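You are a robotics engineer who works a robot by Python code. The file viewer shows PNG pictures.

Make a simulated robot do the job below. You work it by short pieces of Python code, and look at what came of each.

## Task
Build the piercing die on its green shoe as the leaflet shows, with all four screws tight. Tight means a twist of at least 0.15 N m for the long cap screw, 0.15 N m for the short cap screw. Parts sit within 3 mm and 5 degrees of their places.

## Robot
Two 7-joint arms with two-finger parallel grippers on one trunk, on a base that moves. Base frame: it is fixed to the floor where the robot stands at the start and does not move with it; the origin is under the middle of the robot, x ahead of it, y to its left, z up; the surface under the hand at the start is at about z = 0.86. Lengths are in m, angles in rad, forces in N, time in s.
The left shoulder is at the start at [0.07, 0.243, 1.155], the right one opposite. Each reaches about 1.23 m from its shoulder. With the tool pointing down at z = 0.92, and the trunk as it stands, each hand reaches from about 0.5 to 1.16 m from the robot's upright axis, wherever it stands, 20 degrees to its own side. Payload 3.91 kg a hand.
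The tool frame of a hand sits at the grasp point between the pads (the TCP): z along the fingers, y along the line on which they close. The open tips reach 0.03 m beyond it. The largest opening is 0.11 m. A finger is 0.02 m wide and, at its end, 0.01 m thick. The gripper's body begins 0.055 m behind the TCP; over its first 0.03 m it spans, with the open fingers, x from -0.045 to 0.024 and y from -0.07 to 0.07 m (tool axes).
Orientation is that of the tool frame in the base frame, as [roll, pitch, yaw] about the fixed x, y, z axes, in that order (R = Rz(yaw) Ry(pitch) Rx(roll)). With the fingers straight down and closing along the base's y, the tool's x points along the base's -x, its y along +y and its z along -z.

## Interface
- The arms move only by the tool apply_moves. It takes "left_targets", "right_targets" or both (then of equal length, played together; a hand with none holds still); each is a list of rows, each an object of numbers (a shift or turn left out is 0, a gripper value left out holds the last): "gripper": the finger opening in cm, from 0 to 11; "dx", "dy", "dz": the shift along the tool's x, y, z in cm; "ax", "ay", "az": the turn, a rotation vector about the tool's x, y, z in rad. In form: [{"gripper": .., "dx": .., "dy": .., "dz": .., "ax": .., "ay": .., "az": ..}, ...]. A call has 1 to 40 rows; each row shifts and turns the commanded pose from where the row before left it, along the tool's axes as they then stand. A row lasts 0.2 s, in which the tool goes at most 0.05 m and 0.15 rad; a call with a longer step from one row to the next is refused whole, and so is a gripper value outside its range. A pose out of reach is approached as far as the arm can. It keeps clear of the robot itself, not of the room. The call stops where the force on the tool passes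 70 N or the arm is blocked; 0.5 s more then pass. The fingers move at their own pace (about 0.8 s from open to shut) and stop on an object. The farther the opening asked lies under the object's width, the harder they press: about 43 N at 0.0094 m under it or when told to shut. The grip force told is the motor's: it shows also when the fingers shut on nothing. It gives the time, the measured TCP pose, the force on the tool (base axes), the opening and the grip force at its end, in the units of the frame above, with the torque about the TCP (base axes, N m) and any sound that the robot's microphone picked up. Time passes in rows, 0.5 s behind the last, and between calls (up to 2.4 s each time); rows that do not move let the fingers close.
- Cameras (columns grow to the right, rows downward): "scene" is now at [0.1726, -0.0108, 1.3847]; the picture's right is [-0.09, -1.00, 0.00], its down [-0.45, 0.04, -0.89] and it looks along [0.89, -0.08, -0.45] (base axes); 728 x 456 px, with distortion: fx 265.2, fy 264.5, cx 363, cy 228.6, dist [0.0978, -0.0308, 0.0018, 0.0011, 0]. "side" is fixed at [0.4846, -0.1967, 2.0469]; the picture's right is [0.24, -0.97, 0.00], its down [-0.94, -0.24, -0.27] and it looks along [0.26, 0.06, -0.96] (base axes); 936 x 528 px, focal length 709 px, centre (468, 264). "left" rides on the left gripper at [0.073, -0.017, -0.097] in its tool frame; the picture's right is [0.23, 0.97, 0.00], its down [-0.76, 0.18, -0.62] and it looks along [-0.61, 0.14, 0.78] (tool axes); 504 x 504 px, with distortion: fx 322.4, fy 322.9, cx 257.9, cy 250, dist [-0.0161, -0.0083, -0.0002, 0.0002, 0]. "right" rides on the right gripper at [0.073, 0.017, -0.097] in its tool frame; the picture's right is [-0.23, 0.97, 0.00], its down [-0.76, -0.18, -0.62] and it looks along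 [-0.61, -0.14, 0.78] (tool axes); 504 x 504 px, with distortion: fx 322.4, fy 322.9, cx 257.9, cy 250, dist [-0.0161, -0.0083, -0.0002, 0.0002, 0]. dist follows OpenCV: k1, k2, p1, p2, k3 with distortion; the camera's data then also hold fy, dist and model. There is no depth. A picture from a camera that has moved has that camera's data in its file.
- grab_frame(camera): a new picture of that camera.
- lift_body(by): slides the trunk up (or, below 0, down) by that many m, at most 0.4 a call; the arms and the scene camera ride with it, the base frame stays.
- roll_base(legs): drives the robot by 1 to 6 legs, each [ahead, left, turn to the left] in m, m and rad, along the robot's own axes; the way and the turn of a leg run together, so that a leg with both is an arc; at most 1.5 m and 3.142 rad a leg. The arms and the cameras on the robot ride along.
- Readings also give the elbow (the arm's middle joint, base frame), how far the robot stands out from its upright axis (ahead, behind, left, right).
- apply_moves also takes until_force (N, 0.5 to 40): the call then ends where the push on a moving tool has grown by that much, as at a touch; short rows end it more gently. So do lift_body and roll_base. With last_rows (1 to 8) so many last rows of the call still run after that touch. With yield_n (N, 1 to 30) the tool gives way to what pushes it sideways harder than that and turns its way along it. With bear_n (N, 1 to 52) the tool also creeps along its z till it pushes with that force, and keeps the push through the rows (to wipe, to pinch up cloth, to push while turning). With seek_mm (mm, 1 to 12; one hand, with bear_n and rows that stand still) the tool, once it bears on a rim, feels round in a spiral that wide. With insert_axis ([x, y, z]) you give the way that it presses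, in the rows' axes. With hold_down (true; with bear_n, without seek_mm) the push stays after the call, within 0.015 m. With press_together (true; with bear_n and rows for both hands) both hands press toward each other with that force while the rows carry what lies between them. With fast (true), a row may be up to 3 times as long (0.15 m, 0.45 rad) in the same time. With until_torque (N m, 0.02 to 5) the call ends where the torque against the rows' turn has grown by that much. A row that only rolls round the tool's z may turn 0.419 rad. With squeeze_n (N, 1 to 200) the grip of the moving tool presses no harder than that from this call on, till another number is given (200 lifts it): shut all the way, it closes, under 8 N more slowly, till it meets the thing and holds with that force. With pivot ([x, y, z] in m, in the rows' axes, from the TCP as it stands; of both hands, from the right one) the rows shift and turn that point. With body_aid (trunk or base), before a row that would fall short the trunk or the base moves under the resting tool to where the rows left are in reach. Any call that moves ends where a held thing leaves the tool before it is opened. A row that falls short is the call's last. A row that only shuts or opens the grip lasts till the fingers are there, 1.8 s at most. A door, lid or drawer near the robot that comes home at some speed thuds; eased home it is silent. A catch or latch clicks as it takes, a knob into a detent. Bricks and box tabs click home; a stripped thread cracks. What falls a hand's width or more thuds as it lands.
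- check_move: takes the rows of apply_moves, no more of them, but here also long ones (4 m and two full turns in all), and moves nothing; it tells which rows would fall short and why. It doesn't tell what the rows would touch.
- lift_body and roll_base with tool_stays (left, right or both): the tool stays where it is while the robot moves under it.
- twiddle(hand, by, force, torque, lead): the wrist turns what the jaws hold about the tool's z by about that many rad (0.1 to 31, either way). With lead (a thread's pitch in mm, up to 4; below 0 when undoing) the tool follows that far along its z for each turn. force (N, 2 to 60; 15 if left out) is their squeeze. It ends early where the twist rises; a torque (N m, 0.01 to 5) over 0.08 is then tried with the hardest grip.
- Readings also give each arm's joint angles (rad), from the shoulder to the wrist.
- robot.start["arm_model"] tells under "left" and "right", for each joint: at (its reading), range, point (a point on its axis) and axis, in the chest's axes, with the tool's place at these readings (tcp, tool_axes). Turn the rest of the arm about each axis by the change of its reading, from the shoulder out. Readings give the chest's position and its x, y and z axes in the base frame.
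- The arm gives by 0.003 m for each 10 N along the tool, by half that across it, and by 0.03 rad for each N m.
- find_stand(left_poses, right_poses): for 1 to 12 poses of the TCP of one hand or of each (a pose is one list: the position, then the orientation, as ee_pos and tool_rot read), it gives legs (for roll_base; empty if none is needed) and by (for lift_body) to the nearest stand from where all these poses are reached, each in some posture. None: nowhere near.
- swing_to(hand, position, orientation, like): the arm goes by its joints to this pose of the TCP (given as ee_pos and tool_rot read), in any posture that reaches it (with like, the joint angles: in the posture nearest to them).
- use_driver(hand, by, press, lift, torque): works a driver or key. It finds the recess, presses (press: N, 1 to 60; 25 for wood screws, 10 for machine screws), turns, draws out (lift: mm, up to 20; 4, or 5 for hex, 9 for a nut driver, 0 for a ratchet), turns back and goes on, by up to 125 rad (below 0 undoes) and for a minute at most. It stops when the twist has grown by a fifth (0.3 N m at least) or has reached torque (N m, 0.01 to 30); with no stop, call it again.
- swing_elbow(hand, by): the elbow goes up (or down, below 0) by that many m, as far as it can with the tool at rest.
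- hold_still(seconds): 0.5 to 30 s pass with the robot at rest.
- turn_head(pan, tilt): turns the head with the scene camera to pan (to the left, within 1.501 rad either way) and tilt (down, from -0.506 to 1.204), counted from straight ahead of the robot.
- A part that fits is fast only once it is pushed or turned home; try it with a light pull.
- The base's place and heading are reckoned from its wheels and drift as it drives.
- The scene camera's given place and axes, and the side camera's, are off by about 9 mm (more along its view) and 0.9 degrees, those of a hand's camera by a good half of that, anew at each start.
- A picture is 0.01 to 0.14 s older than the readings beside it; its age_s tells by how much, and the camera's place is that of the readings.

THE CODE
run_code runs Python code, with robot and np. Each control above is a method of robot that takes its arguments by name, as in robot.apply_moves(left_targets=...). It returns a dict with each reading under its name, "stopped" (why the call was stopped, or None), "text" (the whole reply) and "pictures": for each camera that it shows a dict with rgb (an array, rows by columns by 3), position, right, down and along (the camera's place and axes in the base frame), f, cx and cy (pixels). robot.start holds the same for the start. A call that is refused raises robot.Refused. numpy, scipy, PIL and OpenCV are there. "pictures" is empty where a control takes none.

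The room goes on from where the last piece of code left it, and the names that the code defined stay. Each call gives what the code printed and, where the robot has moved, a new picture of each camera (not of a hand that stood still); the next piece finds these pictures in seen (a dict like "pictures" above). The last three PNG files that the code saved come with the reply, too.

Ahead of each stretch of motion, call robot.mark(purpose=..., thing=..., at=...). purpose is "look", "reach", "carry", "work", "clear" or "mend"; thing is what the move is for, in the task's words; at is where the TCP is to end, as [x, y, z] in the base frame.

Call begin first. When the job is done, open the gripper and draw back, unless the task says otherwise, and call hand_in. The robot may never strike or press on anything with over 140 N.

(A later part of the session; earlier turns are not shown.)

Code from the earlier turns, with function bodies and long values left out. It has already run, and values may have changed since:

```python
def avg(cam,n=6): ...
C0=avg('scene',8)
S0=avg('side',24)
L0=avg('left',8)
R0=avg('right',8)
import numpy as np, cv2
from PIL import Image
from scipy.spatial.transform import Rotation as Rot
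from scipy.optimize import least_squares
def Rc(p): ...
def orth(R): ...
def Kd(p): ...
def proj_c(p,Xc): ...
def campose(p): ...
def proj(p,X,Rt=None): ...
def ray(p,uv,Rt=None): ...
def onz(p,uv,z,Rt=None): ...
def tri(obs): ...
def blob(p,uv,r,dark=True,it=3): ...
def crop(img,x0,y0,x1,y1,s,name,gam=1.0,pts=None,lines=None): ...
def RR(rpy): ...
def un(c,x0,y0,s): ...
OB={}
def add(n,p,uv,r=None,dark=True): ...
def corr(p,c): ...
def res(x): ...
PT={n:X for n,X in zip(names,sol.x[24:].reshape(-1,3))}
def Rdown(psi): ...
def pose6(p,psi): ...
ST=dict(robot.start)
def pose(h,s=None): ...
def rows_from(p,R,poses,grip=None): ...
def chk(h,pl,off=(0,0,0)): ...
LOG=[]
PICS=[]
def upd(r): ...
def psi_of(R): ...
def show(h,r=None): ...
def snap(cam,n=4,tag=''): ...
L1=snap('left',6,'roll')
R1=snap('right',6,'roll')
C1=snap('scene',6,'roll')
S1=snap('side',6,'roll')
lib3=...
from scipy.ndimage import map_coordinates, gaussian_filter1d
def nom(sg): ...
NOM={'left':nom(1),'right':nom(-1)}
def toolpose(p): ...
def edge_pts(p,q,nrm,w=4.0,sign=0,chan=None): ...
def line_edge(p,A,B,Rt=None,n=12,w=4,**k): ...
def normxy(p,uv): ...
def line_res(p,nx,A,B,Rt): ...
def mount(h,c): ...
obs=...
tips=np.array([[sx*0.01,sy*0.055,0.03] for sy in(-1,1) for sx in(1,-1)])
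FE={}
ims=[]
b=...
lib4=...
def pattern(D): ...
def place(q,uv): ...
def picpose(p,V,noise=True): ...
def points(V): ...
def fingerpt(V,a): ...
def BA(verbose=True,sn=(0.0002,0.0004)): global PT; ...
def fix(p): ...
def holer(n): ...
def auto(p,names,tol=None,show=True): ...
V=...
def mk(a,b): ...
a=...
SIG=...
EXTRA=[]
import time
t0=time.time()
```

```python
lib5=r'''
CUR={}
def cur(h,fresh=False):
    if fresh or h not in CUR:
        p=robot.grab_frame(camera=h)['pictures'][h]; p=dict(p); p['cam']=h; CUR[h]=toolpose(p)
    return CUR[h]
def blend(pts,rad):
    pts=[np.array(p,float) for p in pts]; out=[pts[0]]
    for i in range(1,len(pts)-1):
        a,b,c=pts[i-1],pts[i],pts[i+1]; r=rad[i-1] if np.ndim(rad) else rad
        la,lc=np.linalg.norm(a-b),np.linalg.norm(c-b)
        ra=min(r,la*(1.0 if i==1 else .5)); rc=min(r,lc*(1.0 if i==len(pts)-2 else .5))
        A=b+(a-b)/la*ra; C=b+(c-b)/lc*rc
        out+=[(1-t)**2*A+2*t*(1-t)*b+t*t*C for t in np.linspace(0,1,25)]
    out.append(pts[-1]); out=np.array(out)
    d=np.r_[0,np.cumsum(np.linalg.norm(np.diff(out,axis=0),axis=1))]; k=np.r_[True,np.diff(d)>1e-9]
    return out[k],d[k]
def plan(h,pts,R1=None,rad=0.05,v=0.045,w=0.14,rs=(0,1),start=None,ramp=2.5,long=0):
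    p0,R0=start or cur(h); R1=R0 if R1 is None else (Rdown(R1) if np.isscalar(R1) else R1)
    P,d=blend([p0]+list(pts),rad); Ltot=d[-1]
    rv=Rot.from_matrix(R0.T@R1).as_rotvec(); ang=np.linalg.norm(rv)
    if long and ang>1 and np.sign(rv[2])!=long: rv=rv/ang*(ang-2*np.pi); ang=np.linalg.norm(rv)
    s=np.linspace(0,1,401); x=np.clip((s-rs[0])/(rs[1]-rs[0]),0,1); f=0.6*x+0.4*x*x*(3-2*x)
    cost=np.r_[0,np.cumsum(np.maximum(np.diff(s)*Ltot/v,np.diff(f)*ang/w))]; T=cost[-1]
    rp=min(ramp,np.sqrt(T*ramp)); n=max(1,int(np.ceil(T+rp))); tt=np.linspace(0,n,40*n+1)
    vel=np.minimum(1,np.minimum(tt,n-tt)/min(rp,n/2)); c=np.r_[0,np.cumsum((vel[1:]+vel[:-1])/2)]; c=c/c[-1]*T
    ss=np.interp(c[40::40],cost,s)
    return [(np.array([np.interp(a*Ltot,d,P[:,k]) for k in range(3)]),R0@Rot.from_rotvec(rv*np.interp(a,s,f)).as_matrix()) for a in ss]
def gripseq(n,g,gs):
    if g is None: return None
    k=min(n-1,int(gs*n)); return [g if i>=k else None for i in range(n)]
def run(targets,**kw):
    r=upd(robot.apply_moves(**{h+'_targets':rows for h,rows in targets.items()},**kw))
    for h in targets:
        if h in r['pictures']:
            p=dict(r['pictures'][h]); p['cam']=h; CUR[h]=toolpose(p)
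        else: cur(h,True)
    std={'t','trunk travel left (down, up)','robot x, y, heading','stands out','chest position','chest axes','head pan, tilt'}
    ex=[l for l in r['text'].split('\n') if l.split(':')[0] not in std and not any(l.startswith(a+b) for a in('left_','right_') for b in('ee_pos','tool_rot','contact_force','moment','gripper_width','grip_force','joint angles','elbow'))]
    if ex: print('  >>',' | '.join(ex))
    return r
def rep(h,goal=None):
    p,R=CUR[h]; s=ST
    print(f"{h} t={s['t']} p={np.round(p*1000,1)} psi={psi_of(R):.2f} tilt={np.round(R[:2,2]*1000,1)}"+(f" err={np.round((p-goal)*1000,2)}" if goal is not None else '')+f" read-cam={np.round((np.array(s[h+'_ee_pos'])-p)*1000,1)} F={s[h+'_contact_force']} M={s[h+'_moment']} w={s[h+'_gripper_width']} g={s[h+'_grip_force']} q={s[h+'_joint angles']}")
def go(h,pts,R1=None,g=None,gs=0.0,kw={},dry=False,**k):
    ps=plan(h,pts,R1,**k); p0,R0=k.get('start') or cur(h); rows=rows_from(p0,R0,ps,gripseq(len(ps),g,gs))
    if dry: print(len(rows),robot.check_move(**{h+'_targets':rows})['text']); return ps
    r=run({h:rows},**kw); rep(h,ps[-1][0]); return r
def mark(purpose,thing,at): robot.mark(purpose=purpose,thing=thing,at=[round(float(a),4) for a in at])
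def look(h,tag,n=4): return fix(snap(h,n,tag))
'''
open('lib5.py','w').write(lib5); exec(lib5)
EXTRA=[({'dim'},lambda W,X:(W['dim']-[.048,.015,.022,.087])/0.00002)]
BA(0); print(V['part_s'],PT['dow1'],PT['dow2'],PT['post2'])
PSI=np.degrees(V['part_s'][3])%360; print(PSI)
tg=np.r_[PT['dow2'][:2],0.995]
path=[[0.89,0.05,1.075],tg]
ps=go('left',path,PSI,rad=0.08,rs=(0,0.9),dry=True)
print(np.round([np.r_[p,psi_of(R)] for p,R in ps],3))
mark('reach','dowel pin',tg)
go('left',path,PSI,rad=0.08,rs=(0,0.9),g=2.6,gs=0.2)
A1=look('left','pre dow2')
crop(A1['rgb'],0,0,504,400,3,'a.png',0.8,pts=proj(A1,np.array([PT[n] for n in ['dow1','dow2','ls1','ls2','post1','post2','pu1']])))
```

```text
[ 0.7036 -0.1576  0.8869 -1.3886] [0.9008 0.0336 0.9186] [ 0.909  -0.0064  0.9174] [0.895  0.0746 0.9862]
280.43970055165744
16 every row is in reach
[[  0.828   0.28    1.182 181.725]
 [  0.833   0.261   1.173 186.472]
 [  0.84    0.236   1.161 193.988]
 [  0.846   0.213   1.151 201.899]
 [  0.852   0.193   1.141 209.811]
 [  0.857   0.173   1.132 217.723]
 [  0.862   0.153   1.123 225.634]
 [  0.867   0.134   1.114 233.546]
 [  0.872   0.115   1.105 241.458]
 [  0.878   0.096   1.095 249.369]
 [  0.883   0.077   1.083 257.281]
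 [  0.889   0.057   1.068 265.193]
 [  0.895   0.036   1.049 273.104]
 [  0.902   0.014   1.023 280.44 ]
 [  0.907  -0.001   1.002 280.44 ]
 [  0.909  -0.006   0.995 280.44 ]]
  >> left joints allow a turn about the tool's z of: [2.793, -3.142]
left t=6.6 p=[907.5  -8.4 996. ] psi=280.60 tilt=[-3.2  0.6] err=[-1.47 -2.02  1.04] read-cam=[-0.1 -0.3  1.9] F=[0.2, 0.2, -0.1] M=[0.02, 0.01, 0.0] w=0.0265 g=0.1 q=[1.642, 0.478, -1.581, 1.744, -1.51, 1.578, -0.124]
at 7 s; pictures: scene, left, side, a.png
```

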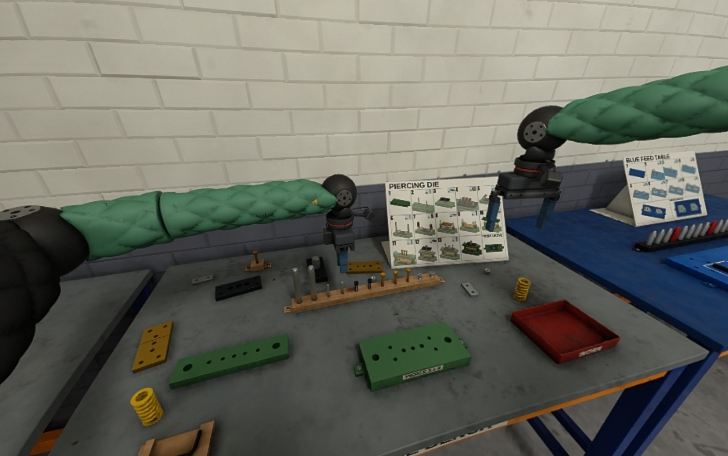

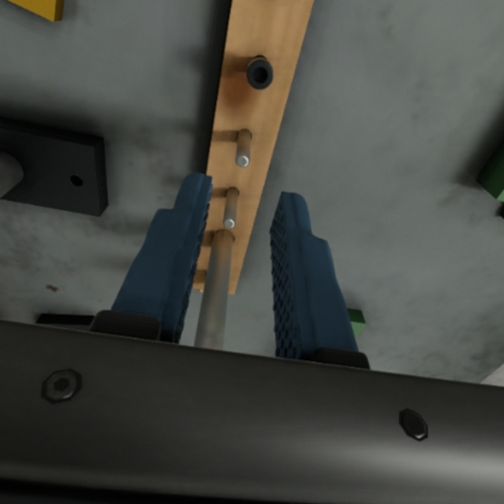

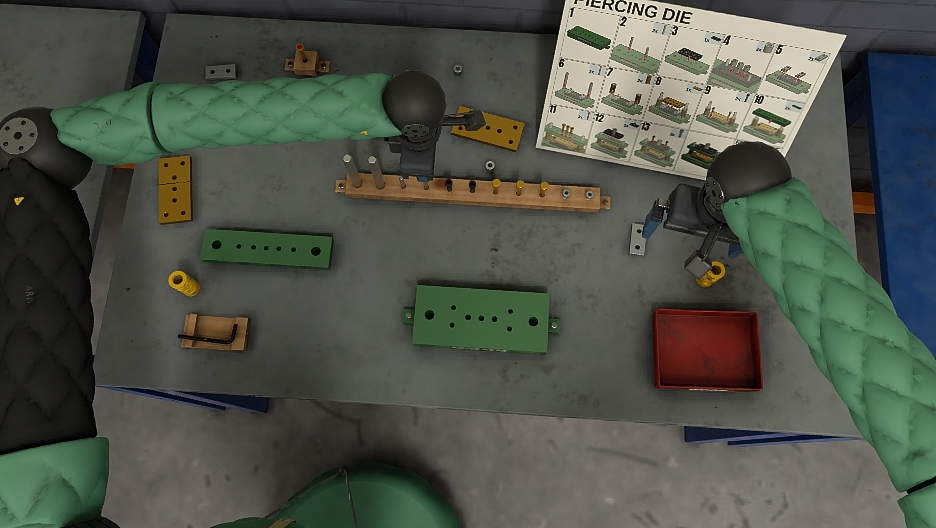

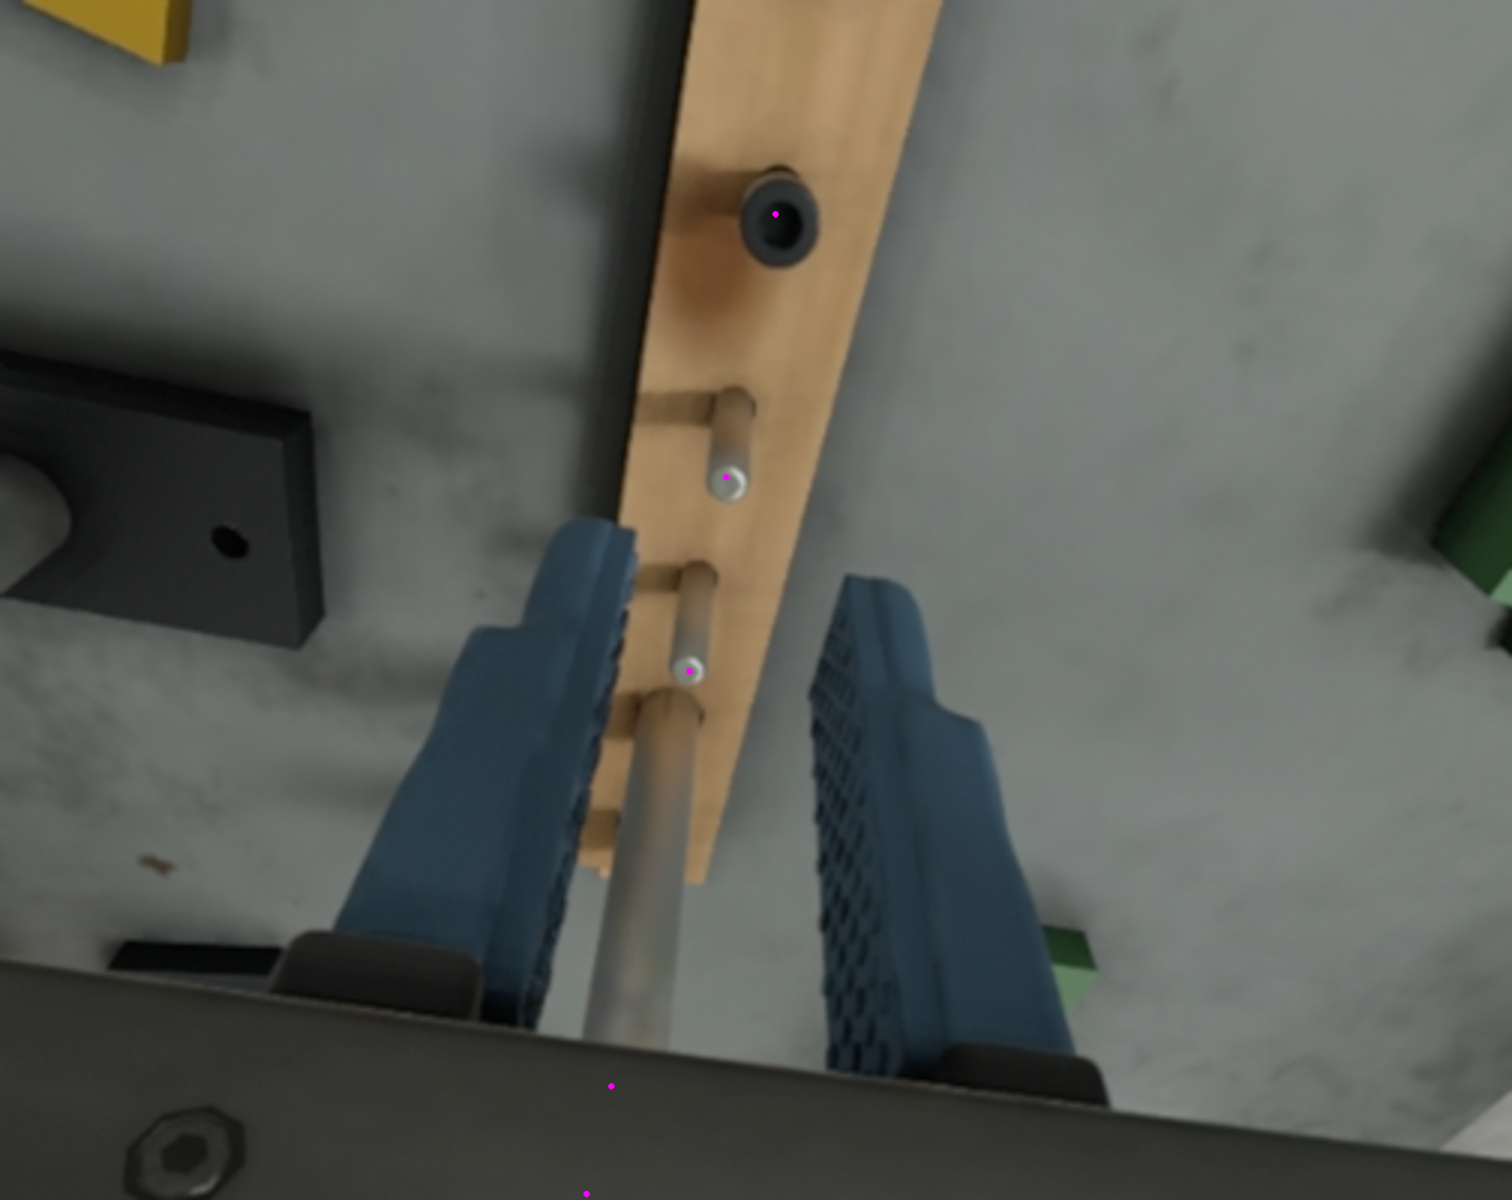

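```python
lib6=r'''
def picpose(p,V,noise=True):
    cam=p['cam']
    if cam in NOM:
        t,R=p['tool'] if 'tool' in p else toolpose(p); Rm,tm=mount(cam,V['m'+cam]); Rw,tw=R@Rm,t+R@(tm+(V['o'+cam] if cam=='right' else 0))
    else:
        R=orth(Rc(p)); c=V['m'+cam]; Rw,tw=R@Rot.from_rotvec(c[3:]).as_matrix(),np.array(p['position'])+R@c[:3]
    if p.get('pre') and cam!='side':
        o=V['odo']; Z=Rot.from_rotvec([0,0,o[2]]).as_matrix(); Rw=Z@Rw; tw=Z@tw+[o[0],o[1],0]
    k='n%d'%p.get('id',-1)
    if noise and k in V: Rw=Rot.from_rotvec(V[k][3:]).as_matrix()@Rw; tw=tw+V[k][:3]
    return Rw,tw
def circ(c,r,n=36,a0=0,a1=360,ax=None):
    t=np.radians(np.linspace(a0,a1,n)); e1,e2=(np.array([1.,0,0]),np.array([0,1.,0])) if ax is None else ax
    return np.array(c)[None]+r*(np.cos(t)[:,None]*e1+np.sin(t)[:,None]*e2)
def fitcirc(p,c,r,w=3,a0=0,a1=350,n=36,fitr=True,its=3,ret=False,**k):
    """horizontal circle at the height of c -> centre, radius, rms(mm)"""
    c=np.array(c,float)
    for it in range(its):
        q=proj(p,circ(c,r,n,a0,a1)); q2=proj(p,circ(c,r*1.02,n,a0,a1)); tg=proj(p,circ(c,r,n,a0+1,a1+1))-q; tg/=np.linalg.norm(tg,axis=1)[:,None]
        nr=np.c_[-tg[:,1],tg[:,0]]; nr*=np.sign(((q2-q)*nr).sum(1))[:,None]
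        e,s=edge_pts(p,q,nr,w if it==0 else max(2.0,w*0.6),**k); X=onz(p,e,c[2]); ww=np.minimum(s/np.median(s),1)
        f=lambda x:(np.hypot(X[:,0]-x[0],X[:,1]-x[1])-(x[2] if fitr else r))*1000*ww
        so=least_squares(f,[c[0],c[1],r],loss='cauchy',f_scale=0.15,x_scale=1e-3); c[:2]=so.x[:2]; r=so.x[2] if fitr else r
    out=(c,r,float(np.sqrt(np.mean(so.fun**2))))
    return out+(e,) if ret else out
def addp(n,p,uv):
    OB[n]=[(a,u) for a,u in OB.get(n,[]) if a is not p]+[(p,np.array(uv,float))]
def zoom(p,X,hw,s,name=None,gam=0.7,**k):
    q=proj(p,X)[0] if len(X)==3 else X; hx,hy=(hw,hw) if np.isscalar(hw) else hw; x0,y0=int(q[0]-hx),int(q[1]-hy)
    if name: print(name,'origin',x0,y0,'scale',s)
    return crop(p['rgb'],x0,y0,x0+2*hx,y0+2*hy,s,name,gam,**k)
'''
open('lib6.py','w').write(lib6); exec(lib6)
lib4=lib4.replace("dep={'m'+p['cam'],'odo'","dep={'m'+p['cam'],'o'+p['cam'],'odo'").replace("elif k=='odo':","elif k=='oright': s=np.array([.001,.001,.003])\n        elif k=='odo':")
exec(lib4); exec(lib6); V['oright']=np.zeros(3)
print(np.round(A1['tool'][0]*1000,1),np.round(CUR['left'][0]*1000,1))
auto(A1,['kF'])
ims=[]
for n,c,r in [('dow2',(728,484),0.003),('dow1',(688,670),0.003),('ls1',(779,223),0.005)]:
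    X=onz(A1,un(c,0,0,3),PT[n][2]); cc,rr,e,ep=fitcirc(A1,X,r,w=2.5,ret=True); print(n,cc,rr,e); addp(n,A1,proj(A1,cc)[0] if n=='ls1' else un(c,0,0,3)); SIG[n]=0.4
    ims.append(zoom(A1,cc,(22,45),10,pts=ep))
Image.fromarray(np.hstack(ims)).save('a.png')
BA(1); print({n:PT[n] for n in ['dow1','dow2','ls1','post1','post2']})
```

```text
[907.5  -8.4 996. ] [907.5  -8.4 996. ]
dow2 [ 0.9086 -0.0052  0.9174] 0.0034544128952646858 0.18650307621275602
dow1 [0.9009 0.0337 0.9186] 0.003123042855942535 0.18629316913134772
ls1 [ 0.9157 -0.0451  0.9088] 0.006348276998556687 0.10143346720598712
pic 4 side None 55 rms 0.09 [] [0.]
pic 5 scene None 25 rms 0.12 [] [-0.01 -0.04  0.02 -0.09 -0.04 -0.12]
pic 2 scene roll 32 rms 0.12 [] [ 0.    0.04 -0.02  0.1   0.04  0.1 ]
pic 7 right None 10 rms 0.19 [] [-0.   -0.19  0.01 -0.27 -0.01 -0.13]
pic 6 left None 28 rms 0.16 [('post1', [-0.9, -0.0])] [ 0.    0.26  0.07  0.36 -0.09  0.2 ]
pic 1 right roll 7 rms 0.18 [] [-0.01  0.17 -0.02  0.21  0.03  0.14]
pic 0 left roll 17 rms 0.11 [] [-0.   -0.1  -0.06 -0.2   0.08 -0.11]
pic 8 left pre dow2 4 rms 0.07 [] [ 0.02 -0.09  0.   -0.05 -0.04 -0.01]
mleft [ 6.14 -1.45 14.46  2.    0.74  2.11] +- [0.25 0.32 0.67 1.38 1.66 1.11]
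mright [ 0.12 -1.55 -2.45  1.86  6.25  4.89] +- [0.38 0.52 0.75 3.21 2.44 1.39]
mside [ 0.5   7.66 -6.78  2.18 -6.09 -1.53] +- [2.26 2.41 1.46 1.91 1.84 1.26]
mscene [ -0.19  -1.13 -26.5    0.13   2.64   4.2 ] +- [1.44 2.24 0.97 2.6  1.78 1.82]
odo [-3.1  -0.58  2.31] +- [0.33 0.69 0.69]
fing [-0.2  -6.89  0.28 -0.01  0.57] +- [0.1  3.53 0.24 0.4  2.59]
dim [47.99 15.   22.   87.  ] +- [0.02 0.02 0.02 0.02]
part_s [  702.96  -157.18   885.23 -1389.13] +- [0.55 0.48 1.33 2.02]
part_t [  733.25   235.01   875.4  -1389.34] +- [0.41 0.42 0.83 1.98]
part_k [1051.24   79.74  875.01  188.25] +- [0.29 0.51 1.08 3.69]
part_gL [ 1044.2    433.89   865.59 -1246.77] +- [ 0.77  0.79  1.34 13.02]
part_gR [ 911.17 -388.93  864.7    85.86] +- [0.87 0.56 1.97 8.75]
part_d [  986.12   306.78   870.93 -1219.28] +- [0.46 0.52 1.01 2.71]
part_c [800.13 432.83 867.25 368.07] +- [0.58 0.49 0.9  2.31]
part_p [ 1053.45   -82.33   866.8  -1612.99] +- [0.67 0.48 1.46 3.53]
oright [ 0.36 -0.36  3.74] +- [0.8  0.69 1.38]
{'dow1': array([0.9007, 0.0344, 0.9166]), 'dow2': array([ 0.9081, -0.0057,  0.9169]), 'ls1': array([ 0.9158, -0.0458,  0.9085]), 'post1': array([0.8866, 0.1152, 0.985 ]), 'post2': array([0.8943, 0.0749, 0.9856])}
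at 7 s; pictures: a.png
```

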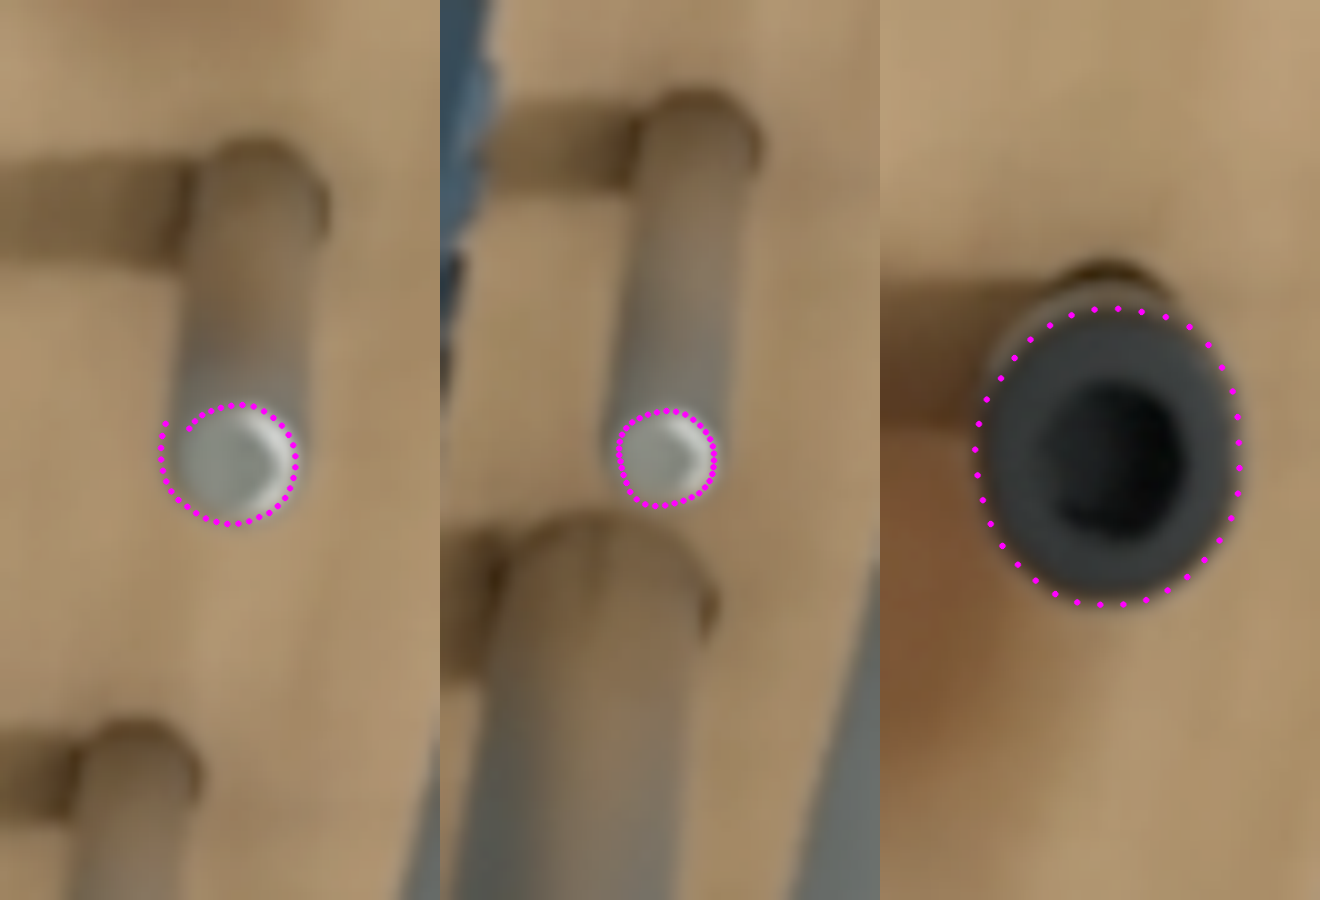

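```python
tg=np.r_[PT['dow2'][:2],PT['dow2'][2]+0.016]
mark('reach','dowel pin',tg)
go('left',[np.r_[tg[:2],0.965],tg],PSI,rad=0.02,v=0.025)
A2=look('left','at dow2')
crop(A2['rgb'],120,20,380,360,4,'a.png',0.8,pts=proj(A2,np.array([PT[n] for n in ['dow1','dow2','ls1','ls2']]+[CUR['left'][0]+[0,0,-0.016]])))
```

```text
>> left joints allow a turn about the tool's z of: [2.793, -3.142]
left t=8.0 p=[907.1  -5.3 934.1] psi=280.11 tilt=[3.  1.2] err=[-0.99  0.39  1.16] read-cam=[0.5 1.4 0.2] F=[0.8, -0.6, -1.2] M=[0.0, 0.01, -0.03] w=0.0265 g=0.0 q=[1.574, 0.487, -1.62, 1.751, -1.587, 1.517, -0.133]
at 8 s; pictures: scene, left, side, a.png
```

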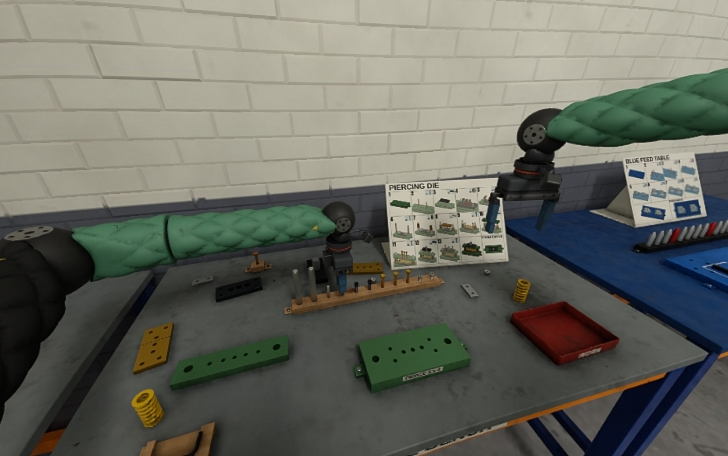

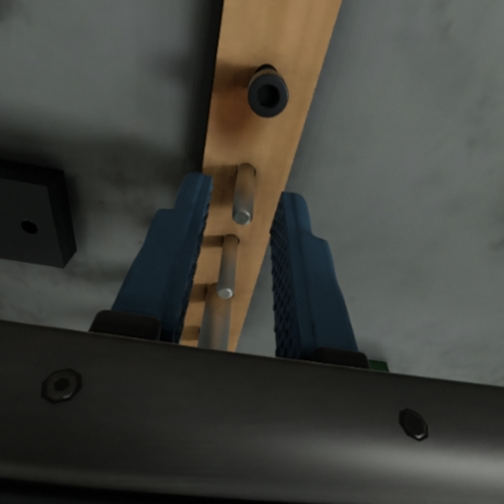

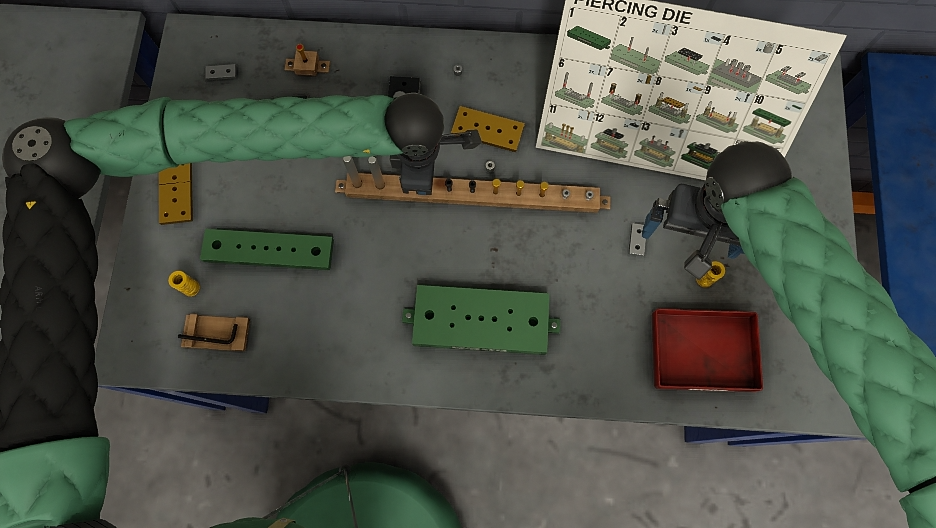

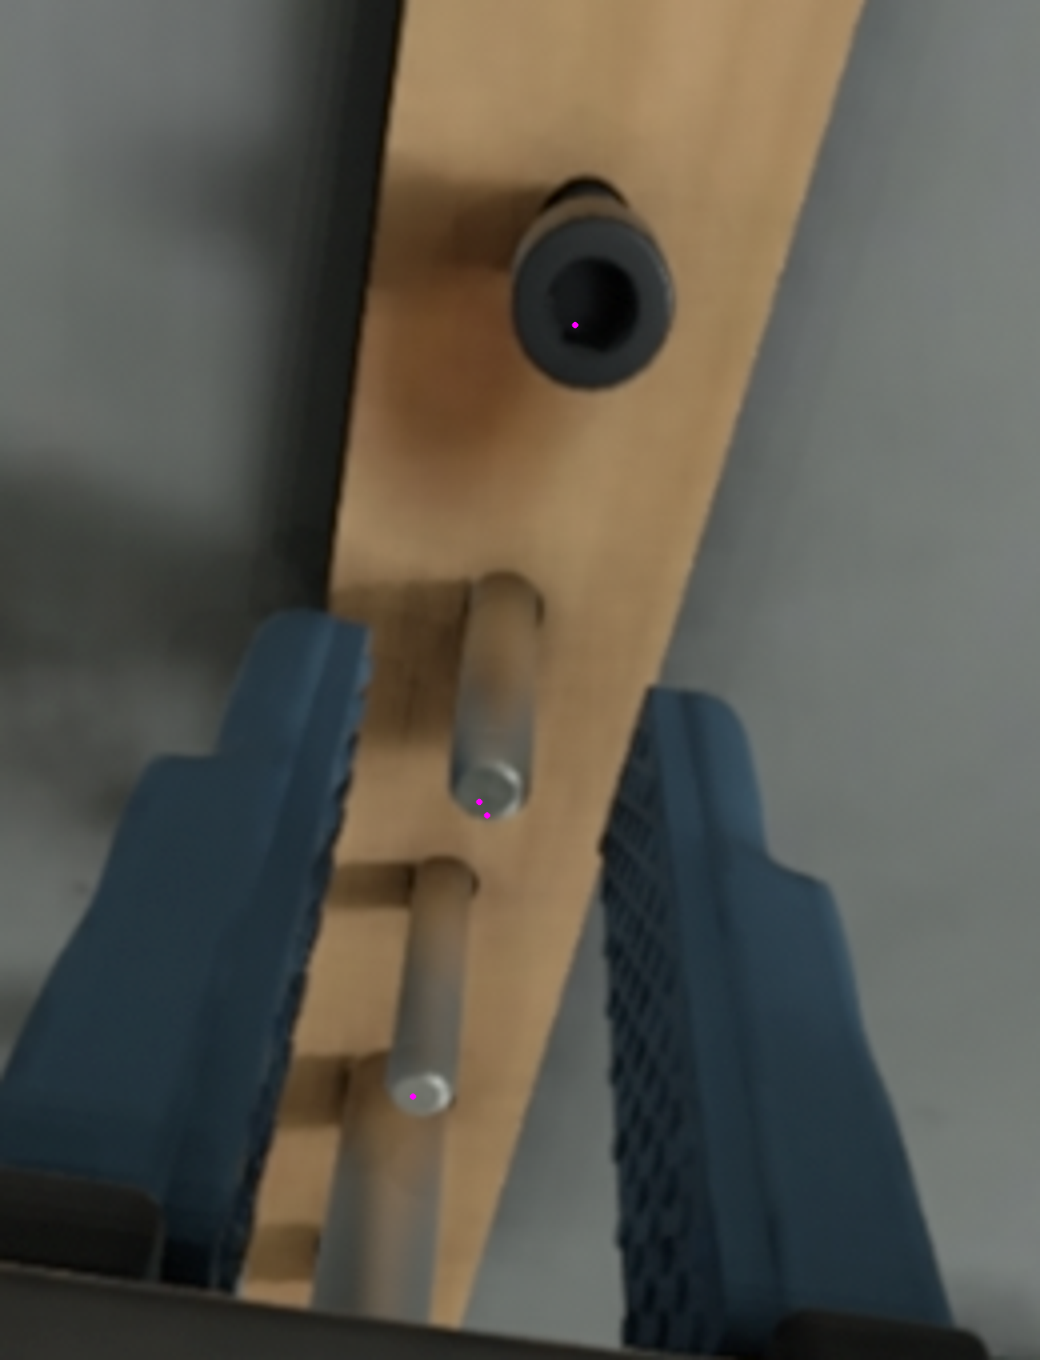

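```python
auto(A2,['kF'],tol=8)
X=onz(A2,un((594,302),120,20,4),PT['ls1'][2]); cc,rr,e,ep=fitcirc(A2,X,0.0063,w=3,ret=True); print(cc,rr,e); addp('ls1',A2,proj(A2,cc)[0])
addp('dow2',A2,un((489,790),120,20,4)); addp('dow1',A2,un((421,1092),120,20,4))
addp('dow2',A1,un((232,463),*(np.array(proj(A1,onz(A1,un((728,484),0,0,3),0.917))[0]-[22,45]).astype(int)),10)) if False else None
BA(1); print({n:PT[n] for n in ['dow1','dow2','ls1','post1','post2']})
print()
BA(1,sn=(0.0008,0.0015)); print({n:PT[n] for n in ['dow1','dow2','ls1','post1','post2']})
print(LOG[-1]['text'])
```

```text
[ 0.9151 -0.0476  0.9085] 0.0065275990047193025 0.057583118017541395
pic 4 side None 55 rms 0.08 [] [0.]
pic 5 scene None 25 rms 0.12 [] [-0.01 -0.03  0.02 -0.07 -0.03 -0.08]
pic 2 scene roll 32 rms 0.12 [] [ 0.    0.03 -0.02  0.07  0.03  0.07]
pic 7 right None 10 rms 0.19 [] [ 0.   -0.18  0.02 -0.27 -0.03 -0.13]
pic 6 left None 28 rms 0.15 [('post1', [-0.9, -0.1])] [-0.    0.22  0.09  0.34 -0.13  0.17]
pic 1 right roll 7 rms 0.18 [] [-0.02  0.15 -0.03  0.19  0.06  0.13]
pic 0 left roll 17 rms 0.11 [] [-0.01 -0.18 -0.05 -0.33  0.08 -0.14]
pic 8 left pre dow2 4 rms 0.31 [] [-0.15 -0.82  0.11 -0.05  0.03  0.05]
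pic 9 left at dow2 4 rms 0.19 [] [ 0.22  0.88 -0.15 -0.02 -0.01 -0.05]
mleft [ 6.3  -1.47 14.83  2.15 -0.54  2.26] +- [0.24 0.31 0.65 1.22 1.62 1.1 ]
mright [ 0.23 -1.51 -2.03  2.51  5.52  4.89] +- [0.38 0.52 0.72 3.19 2.45 1.39]
mside [ 0.7   8.19 -6.51  2.39 -5.93 -0.91] +- [2.22 2.33 1.44 1.83 1.81 1.26]
mscene [ -0.13  -0.69 -26.43   0.39   3.22   4.38] +- [1.43 2.22 0.96 2.55 1.78 1.8 ]
odo [-3.15 -0.62  2.38] +- [0.33 0.69 0.69]
fing [-0.22 -6.91  0.13 -0.    0.23] +- [0.1  3.52 0.23 0.4  2.57]
dim [48. 15. 22. 87.] +- [0.02 0.02 0.02 0.02]
part_s [  702.83  -157.56   884.97 -1389.72] +- [0.53 0.49 1.31 2.01]
part_t [  733.42   234.67   875.   -1389.98] +- [0.37 0.43 0.81 1.97]
part_k [1051.15   79.14  875.09  187.89] +- [0.26 0.53 0.94 3.69]
part_gL [ 1044.52   433.33   865.21 -1247.15] +- [ 0.77  0.77  1.27 13.01]
part_gR [ 910.91 -389.41  864.43   85.3 ] +- [0.86 0.58 1.94 8.74]
part_d [  986.33   306.26   870.62 -1219.77] +- [0.44 0.52 0.94 2.71]
part_c [800.47 432.51 866.77 367.19] +- [0.54 0.49 0.89 2.31]
part_p [ 1053.34   -82.93   866.64 -1613.65] +- [0.65 0.51 1.41 3.52]
oright [ 0.65 -0.64  3.5 ] +- [0.81 0.7  1.36]
{'dow1': array([0.9005, 0.0337, 0.9169]), 'dow2': array([ 0.9079, -0.0063,  0.9167]), 'ls1': array([ 0.9154, -0.0466,  0.9087]), 'post1': array([0.8867, 0.1148, 0.9847]), 'post2': array([0.8943, 0.0744, 0.9853])}

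pic 4 side None 55 rms 0.08 [] [0.]
pic 5 scene None 25 rms 0.11 [] [-0.09 -0.    0.15 -0.05 -0.1  -0.11]
pic 2 scene roll 32 rms 0.13 [] [ 0.06  0.02 -0.11  0.11  0.08 -0.06]
pic 7 right None 10 rms 0.17 [] [-0.04 -0.52  0.15 -0.84 -0.05 -0.11]
pic 6 left None 28 rms 0.15 [('post1', [-0.9, -0.1])] [ 0.01  0.5   0.2   0.75 -0.36  0.51]
pic 1 right roll 7 rms 0.14 [] [-0.19  0.06 -0.33  0.01  0.48  0.3 ]
pic 0 left roll 17 rms 0.11 [] [ 0.11  0.06  0.06 -0.11  0.23 -0.18]
pic 8 left pre dow2 4 rms 0.13 [] [-0.14 -1.15  0.38 -0.01 -0.16  0.21]
pic 9 left at dow2 4 rms 0.09 [] [ 0.41  0.95 -0.49 -0.2   0.03 -0.14]
mleft [ 6.46 -1.44 15.09  2.52 -1.76  2.46] +- [0.32 0.38 0.72 2.06 2.18 1.24]
mright [-0.04 -1.36 -1.76  3.77  7.22  4.29] +- [0.44 0.56 0.8  3.53 2.81 1.56]
mside [ 0.28  7.88 -6.74  2.07 -5.62 -0.42] +- [2.41 2.53 1.56 2.05 1.95 1.62]
mscene [ -0.65  -0.65 -26.52   0.47   3.71   3.79] +- [1.68 2.5  1.2  3.03 2.21 2.21]
odo [-3.31 -0.41  2.11] +- [0.78 1.29 1.32]
fing [-0.25 -6.76  0.03 -0.01 -0.32] +- [0.11 3.55 0.27 0.4  2.66]
dim [48. 15. 22. 87.] +- [0.02 0.02 0.02 0.02]
part_s [  702.68  -157.51   885.08 -1390.06] +- [0.74 0.69 1.4  2.28]
part_t [  733.55   234.85   874.74 -1390.56] +- [0.67 0.67 0.98 2.25]
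part_k [1051.31   79.01  874.84  187.06] +- [0.57 0.77 1.15 3.97]
part_gL [ 1044.72   433.24   865.08 -1247.63] +- [ 1.03  0.98  1.44 13.05]
part_gR [ 910.38 -389.39  865.36   86.12] +- [1.1  0.77 2.08 8.71]
part_d [  986.49   306.23   870.48 -1220.35] +- [0.73 0.76 1.1  2.92]
part_c [800.75 432.7  866.47 366.27] +- [0.86 0.73 1.08 2.62]
part_p [ 1053.3    -83.06   866.57 -1614.03] +- [0.86 0.74 1.61 3.69]
oright [ 0.36 -0.72  2.7 ] +- [0.87 0.81 1.52]
{'dow1': array([0.9006, 0.0338, 0.9165]), 'dow2': array([ 0.908 , -0.0063,  0.9164]), 'ls1': array([ 0.9155, -0.0466,  0.9086]), 'post1': array([0.8868, 0.1149, 0.9845]), 'post2': array([0.8944, 0.0745, 0.9851])}
t: 8.0
left_ee_pos: [0.9076, -0.0039, 0.9343]
left_tool_rot: [-3.136, -0.002, -1.396]
left_contact_force: [0.8, -0.6, -1.2]
left_moment: [0.0, 0.01, -0.03]
left_gripper_width: 0.0265
left_grip_force: 0.0
left_joint angles: [1.574, 0.487, -1.62, 1.751, -1.587, 1.517, -0.133]
left_elbow: [0.7088, 0.4608, 1.1571]
right_ee_pos: [0.8359, -0.4208, 1.1356]
right_tool_rot: [-3.141, -0.002, -3.138]
right_contact_force: [0.4, -0.1, 0.5]
right_moment: [0.0, 0.02, 0.03]
right_gripper_width: 0.11
right_grip_force: 0.0
right_joint angles: [-0.476, 2.22, 0.482, 1.922, 2.082, -1.304, 0.59]
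right_elbow: [0.4009, -0.6632, 1.4439]
left joints allow a turn about the tool's z of: [2.793, -3.142]
trunk travel left (down, up): [-0.6, 0.34]
robot x, y, heading: [0.1442, -0.0037, 0.001]
stands out: [0.822, 0.27, 0.537, 0.767]
chest position: [0.1561, -0.0028, 1.1546]
chest axes: [[1.0, 0.0019, -0.0094], [-0.0019, 1.0, 0.0024], [0.0094, -0.0024, 1.0]]
head pan, tilt: [-0.091, 0.457]
at 8 s; pictures: none, as the robot has not moved
```

```python
def truetool(p):
    t,R=p['tool']; k='n%d'%p['id']
    if k in V:
        Rw,tw=picpose(p,V); Rm,tm=mount(p['cam'],V['m'+p['cam']]); R=Rw@Rm.T; t=tw-R@tm
    return t,R
def intool(p,X):
    t,R=truetool(p); return (np.array(X)-t)@R
print('dowel top in tool',intool(A2,PT['dow2']))
def grip(h,g,n=1,**kw):
    r=run({h:[{'gripper':g}]*n},**kw); rep(h); return r
mark('reach','dowel pin',CUR['left'][0])
grip('left',0)
A3=look('left','held dow2')
p0=CUR['left'][0]; U=np.array([np.cos(np.radians(PSI)),np.sin(np.radians(PSI)),0]); Vv=np.array([-U[1],U[0],0])
tg=PT['sBL']-0.002*U; tg[2]=0.970
mark('carry','dowel pin',tg)
go('left',[p0+[0,0,0.06],np.r_[tg[:2]+0.02*Vv[:2],0.994],tg],PSI,rad=0.03,v=0.04)
A4=look('left','dow2 over BL')
sh=['sBL','sFL','sBR','sFR','s1','s2','s3','sPL','sPR']
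crop(A4['rgb'],100,0,440,340,4,'a.png',0.7,pts=proj(A4,np.array([PT[n] for n in sh])))
crop(A3['rgb'],160,100,340,340,5,'b.png',0.7)
```

```text
dowel top in tool [ 0.002  -0.0001  0.0172]
  >> left_mean force: [0.02, 0.06, 0.32] | right_mean force: [0.15, 0.25, 0.13] | left joints allow a turn about the tool's z of: [2.793, -3.142]
left t=8.8 p=[907.3  -5.1 934.6] psi=280.11 tilt=[2.  2.2] read-cam=[-0.8  2.1  1.4] F=[0.8, -0.5, -0.1] M=[0.01, 0.0, 0.04] w=0.0066 g=43.1 q=[1.576, 0.485, -1.62, 1.749, -1.585, 1.518, -0.134]
  >> left joints allow a turn about the tool's z of: [3.316, -2.618]
left t=11.4 p=[ 709.7 -105.7  970.8] psi=280.55 tilt=[-1.7 -0.7] err=[ 1.21 -0.08  0.81] read-cam=[-0.6  0.4 -0.5] F=[0.9, -0.2, -0.2] M=[-0.01, -0.01, 0.02] w=0.0066 g=43.2 q=[1.63, 0.36, -1.604, 2.073, -1.536, 1.529, 0.323]
at 11 s; pictures: scene, left, side, a.png, b.png
```

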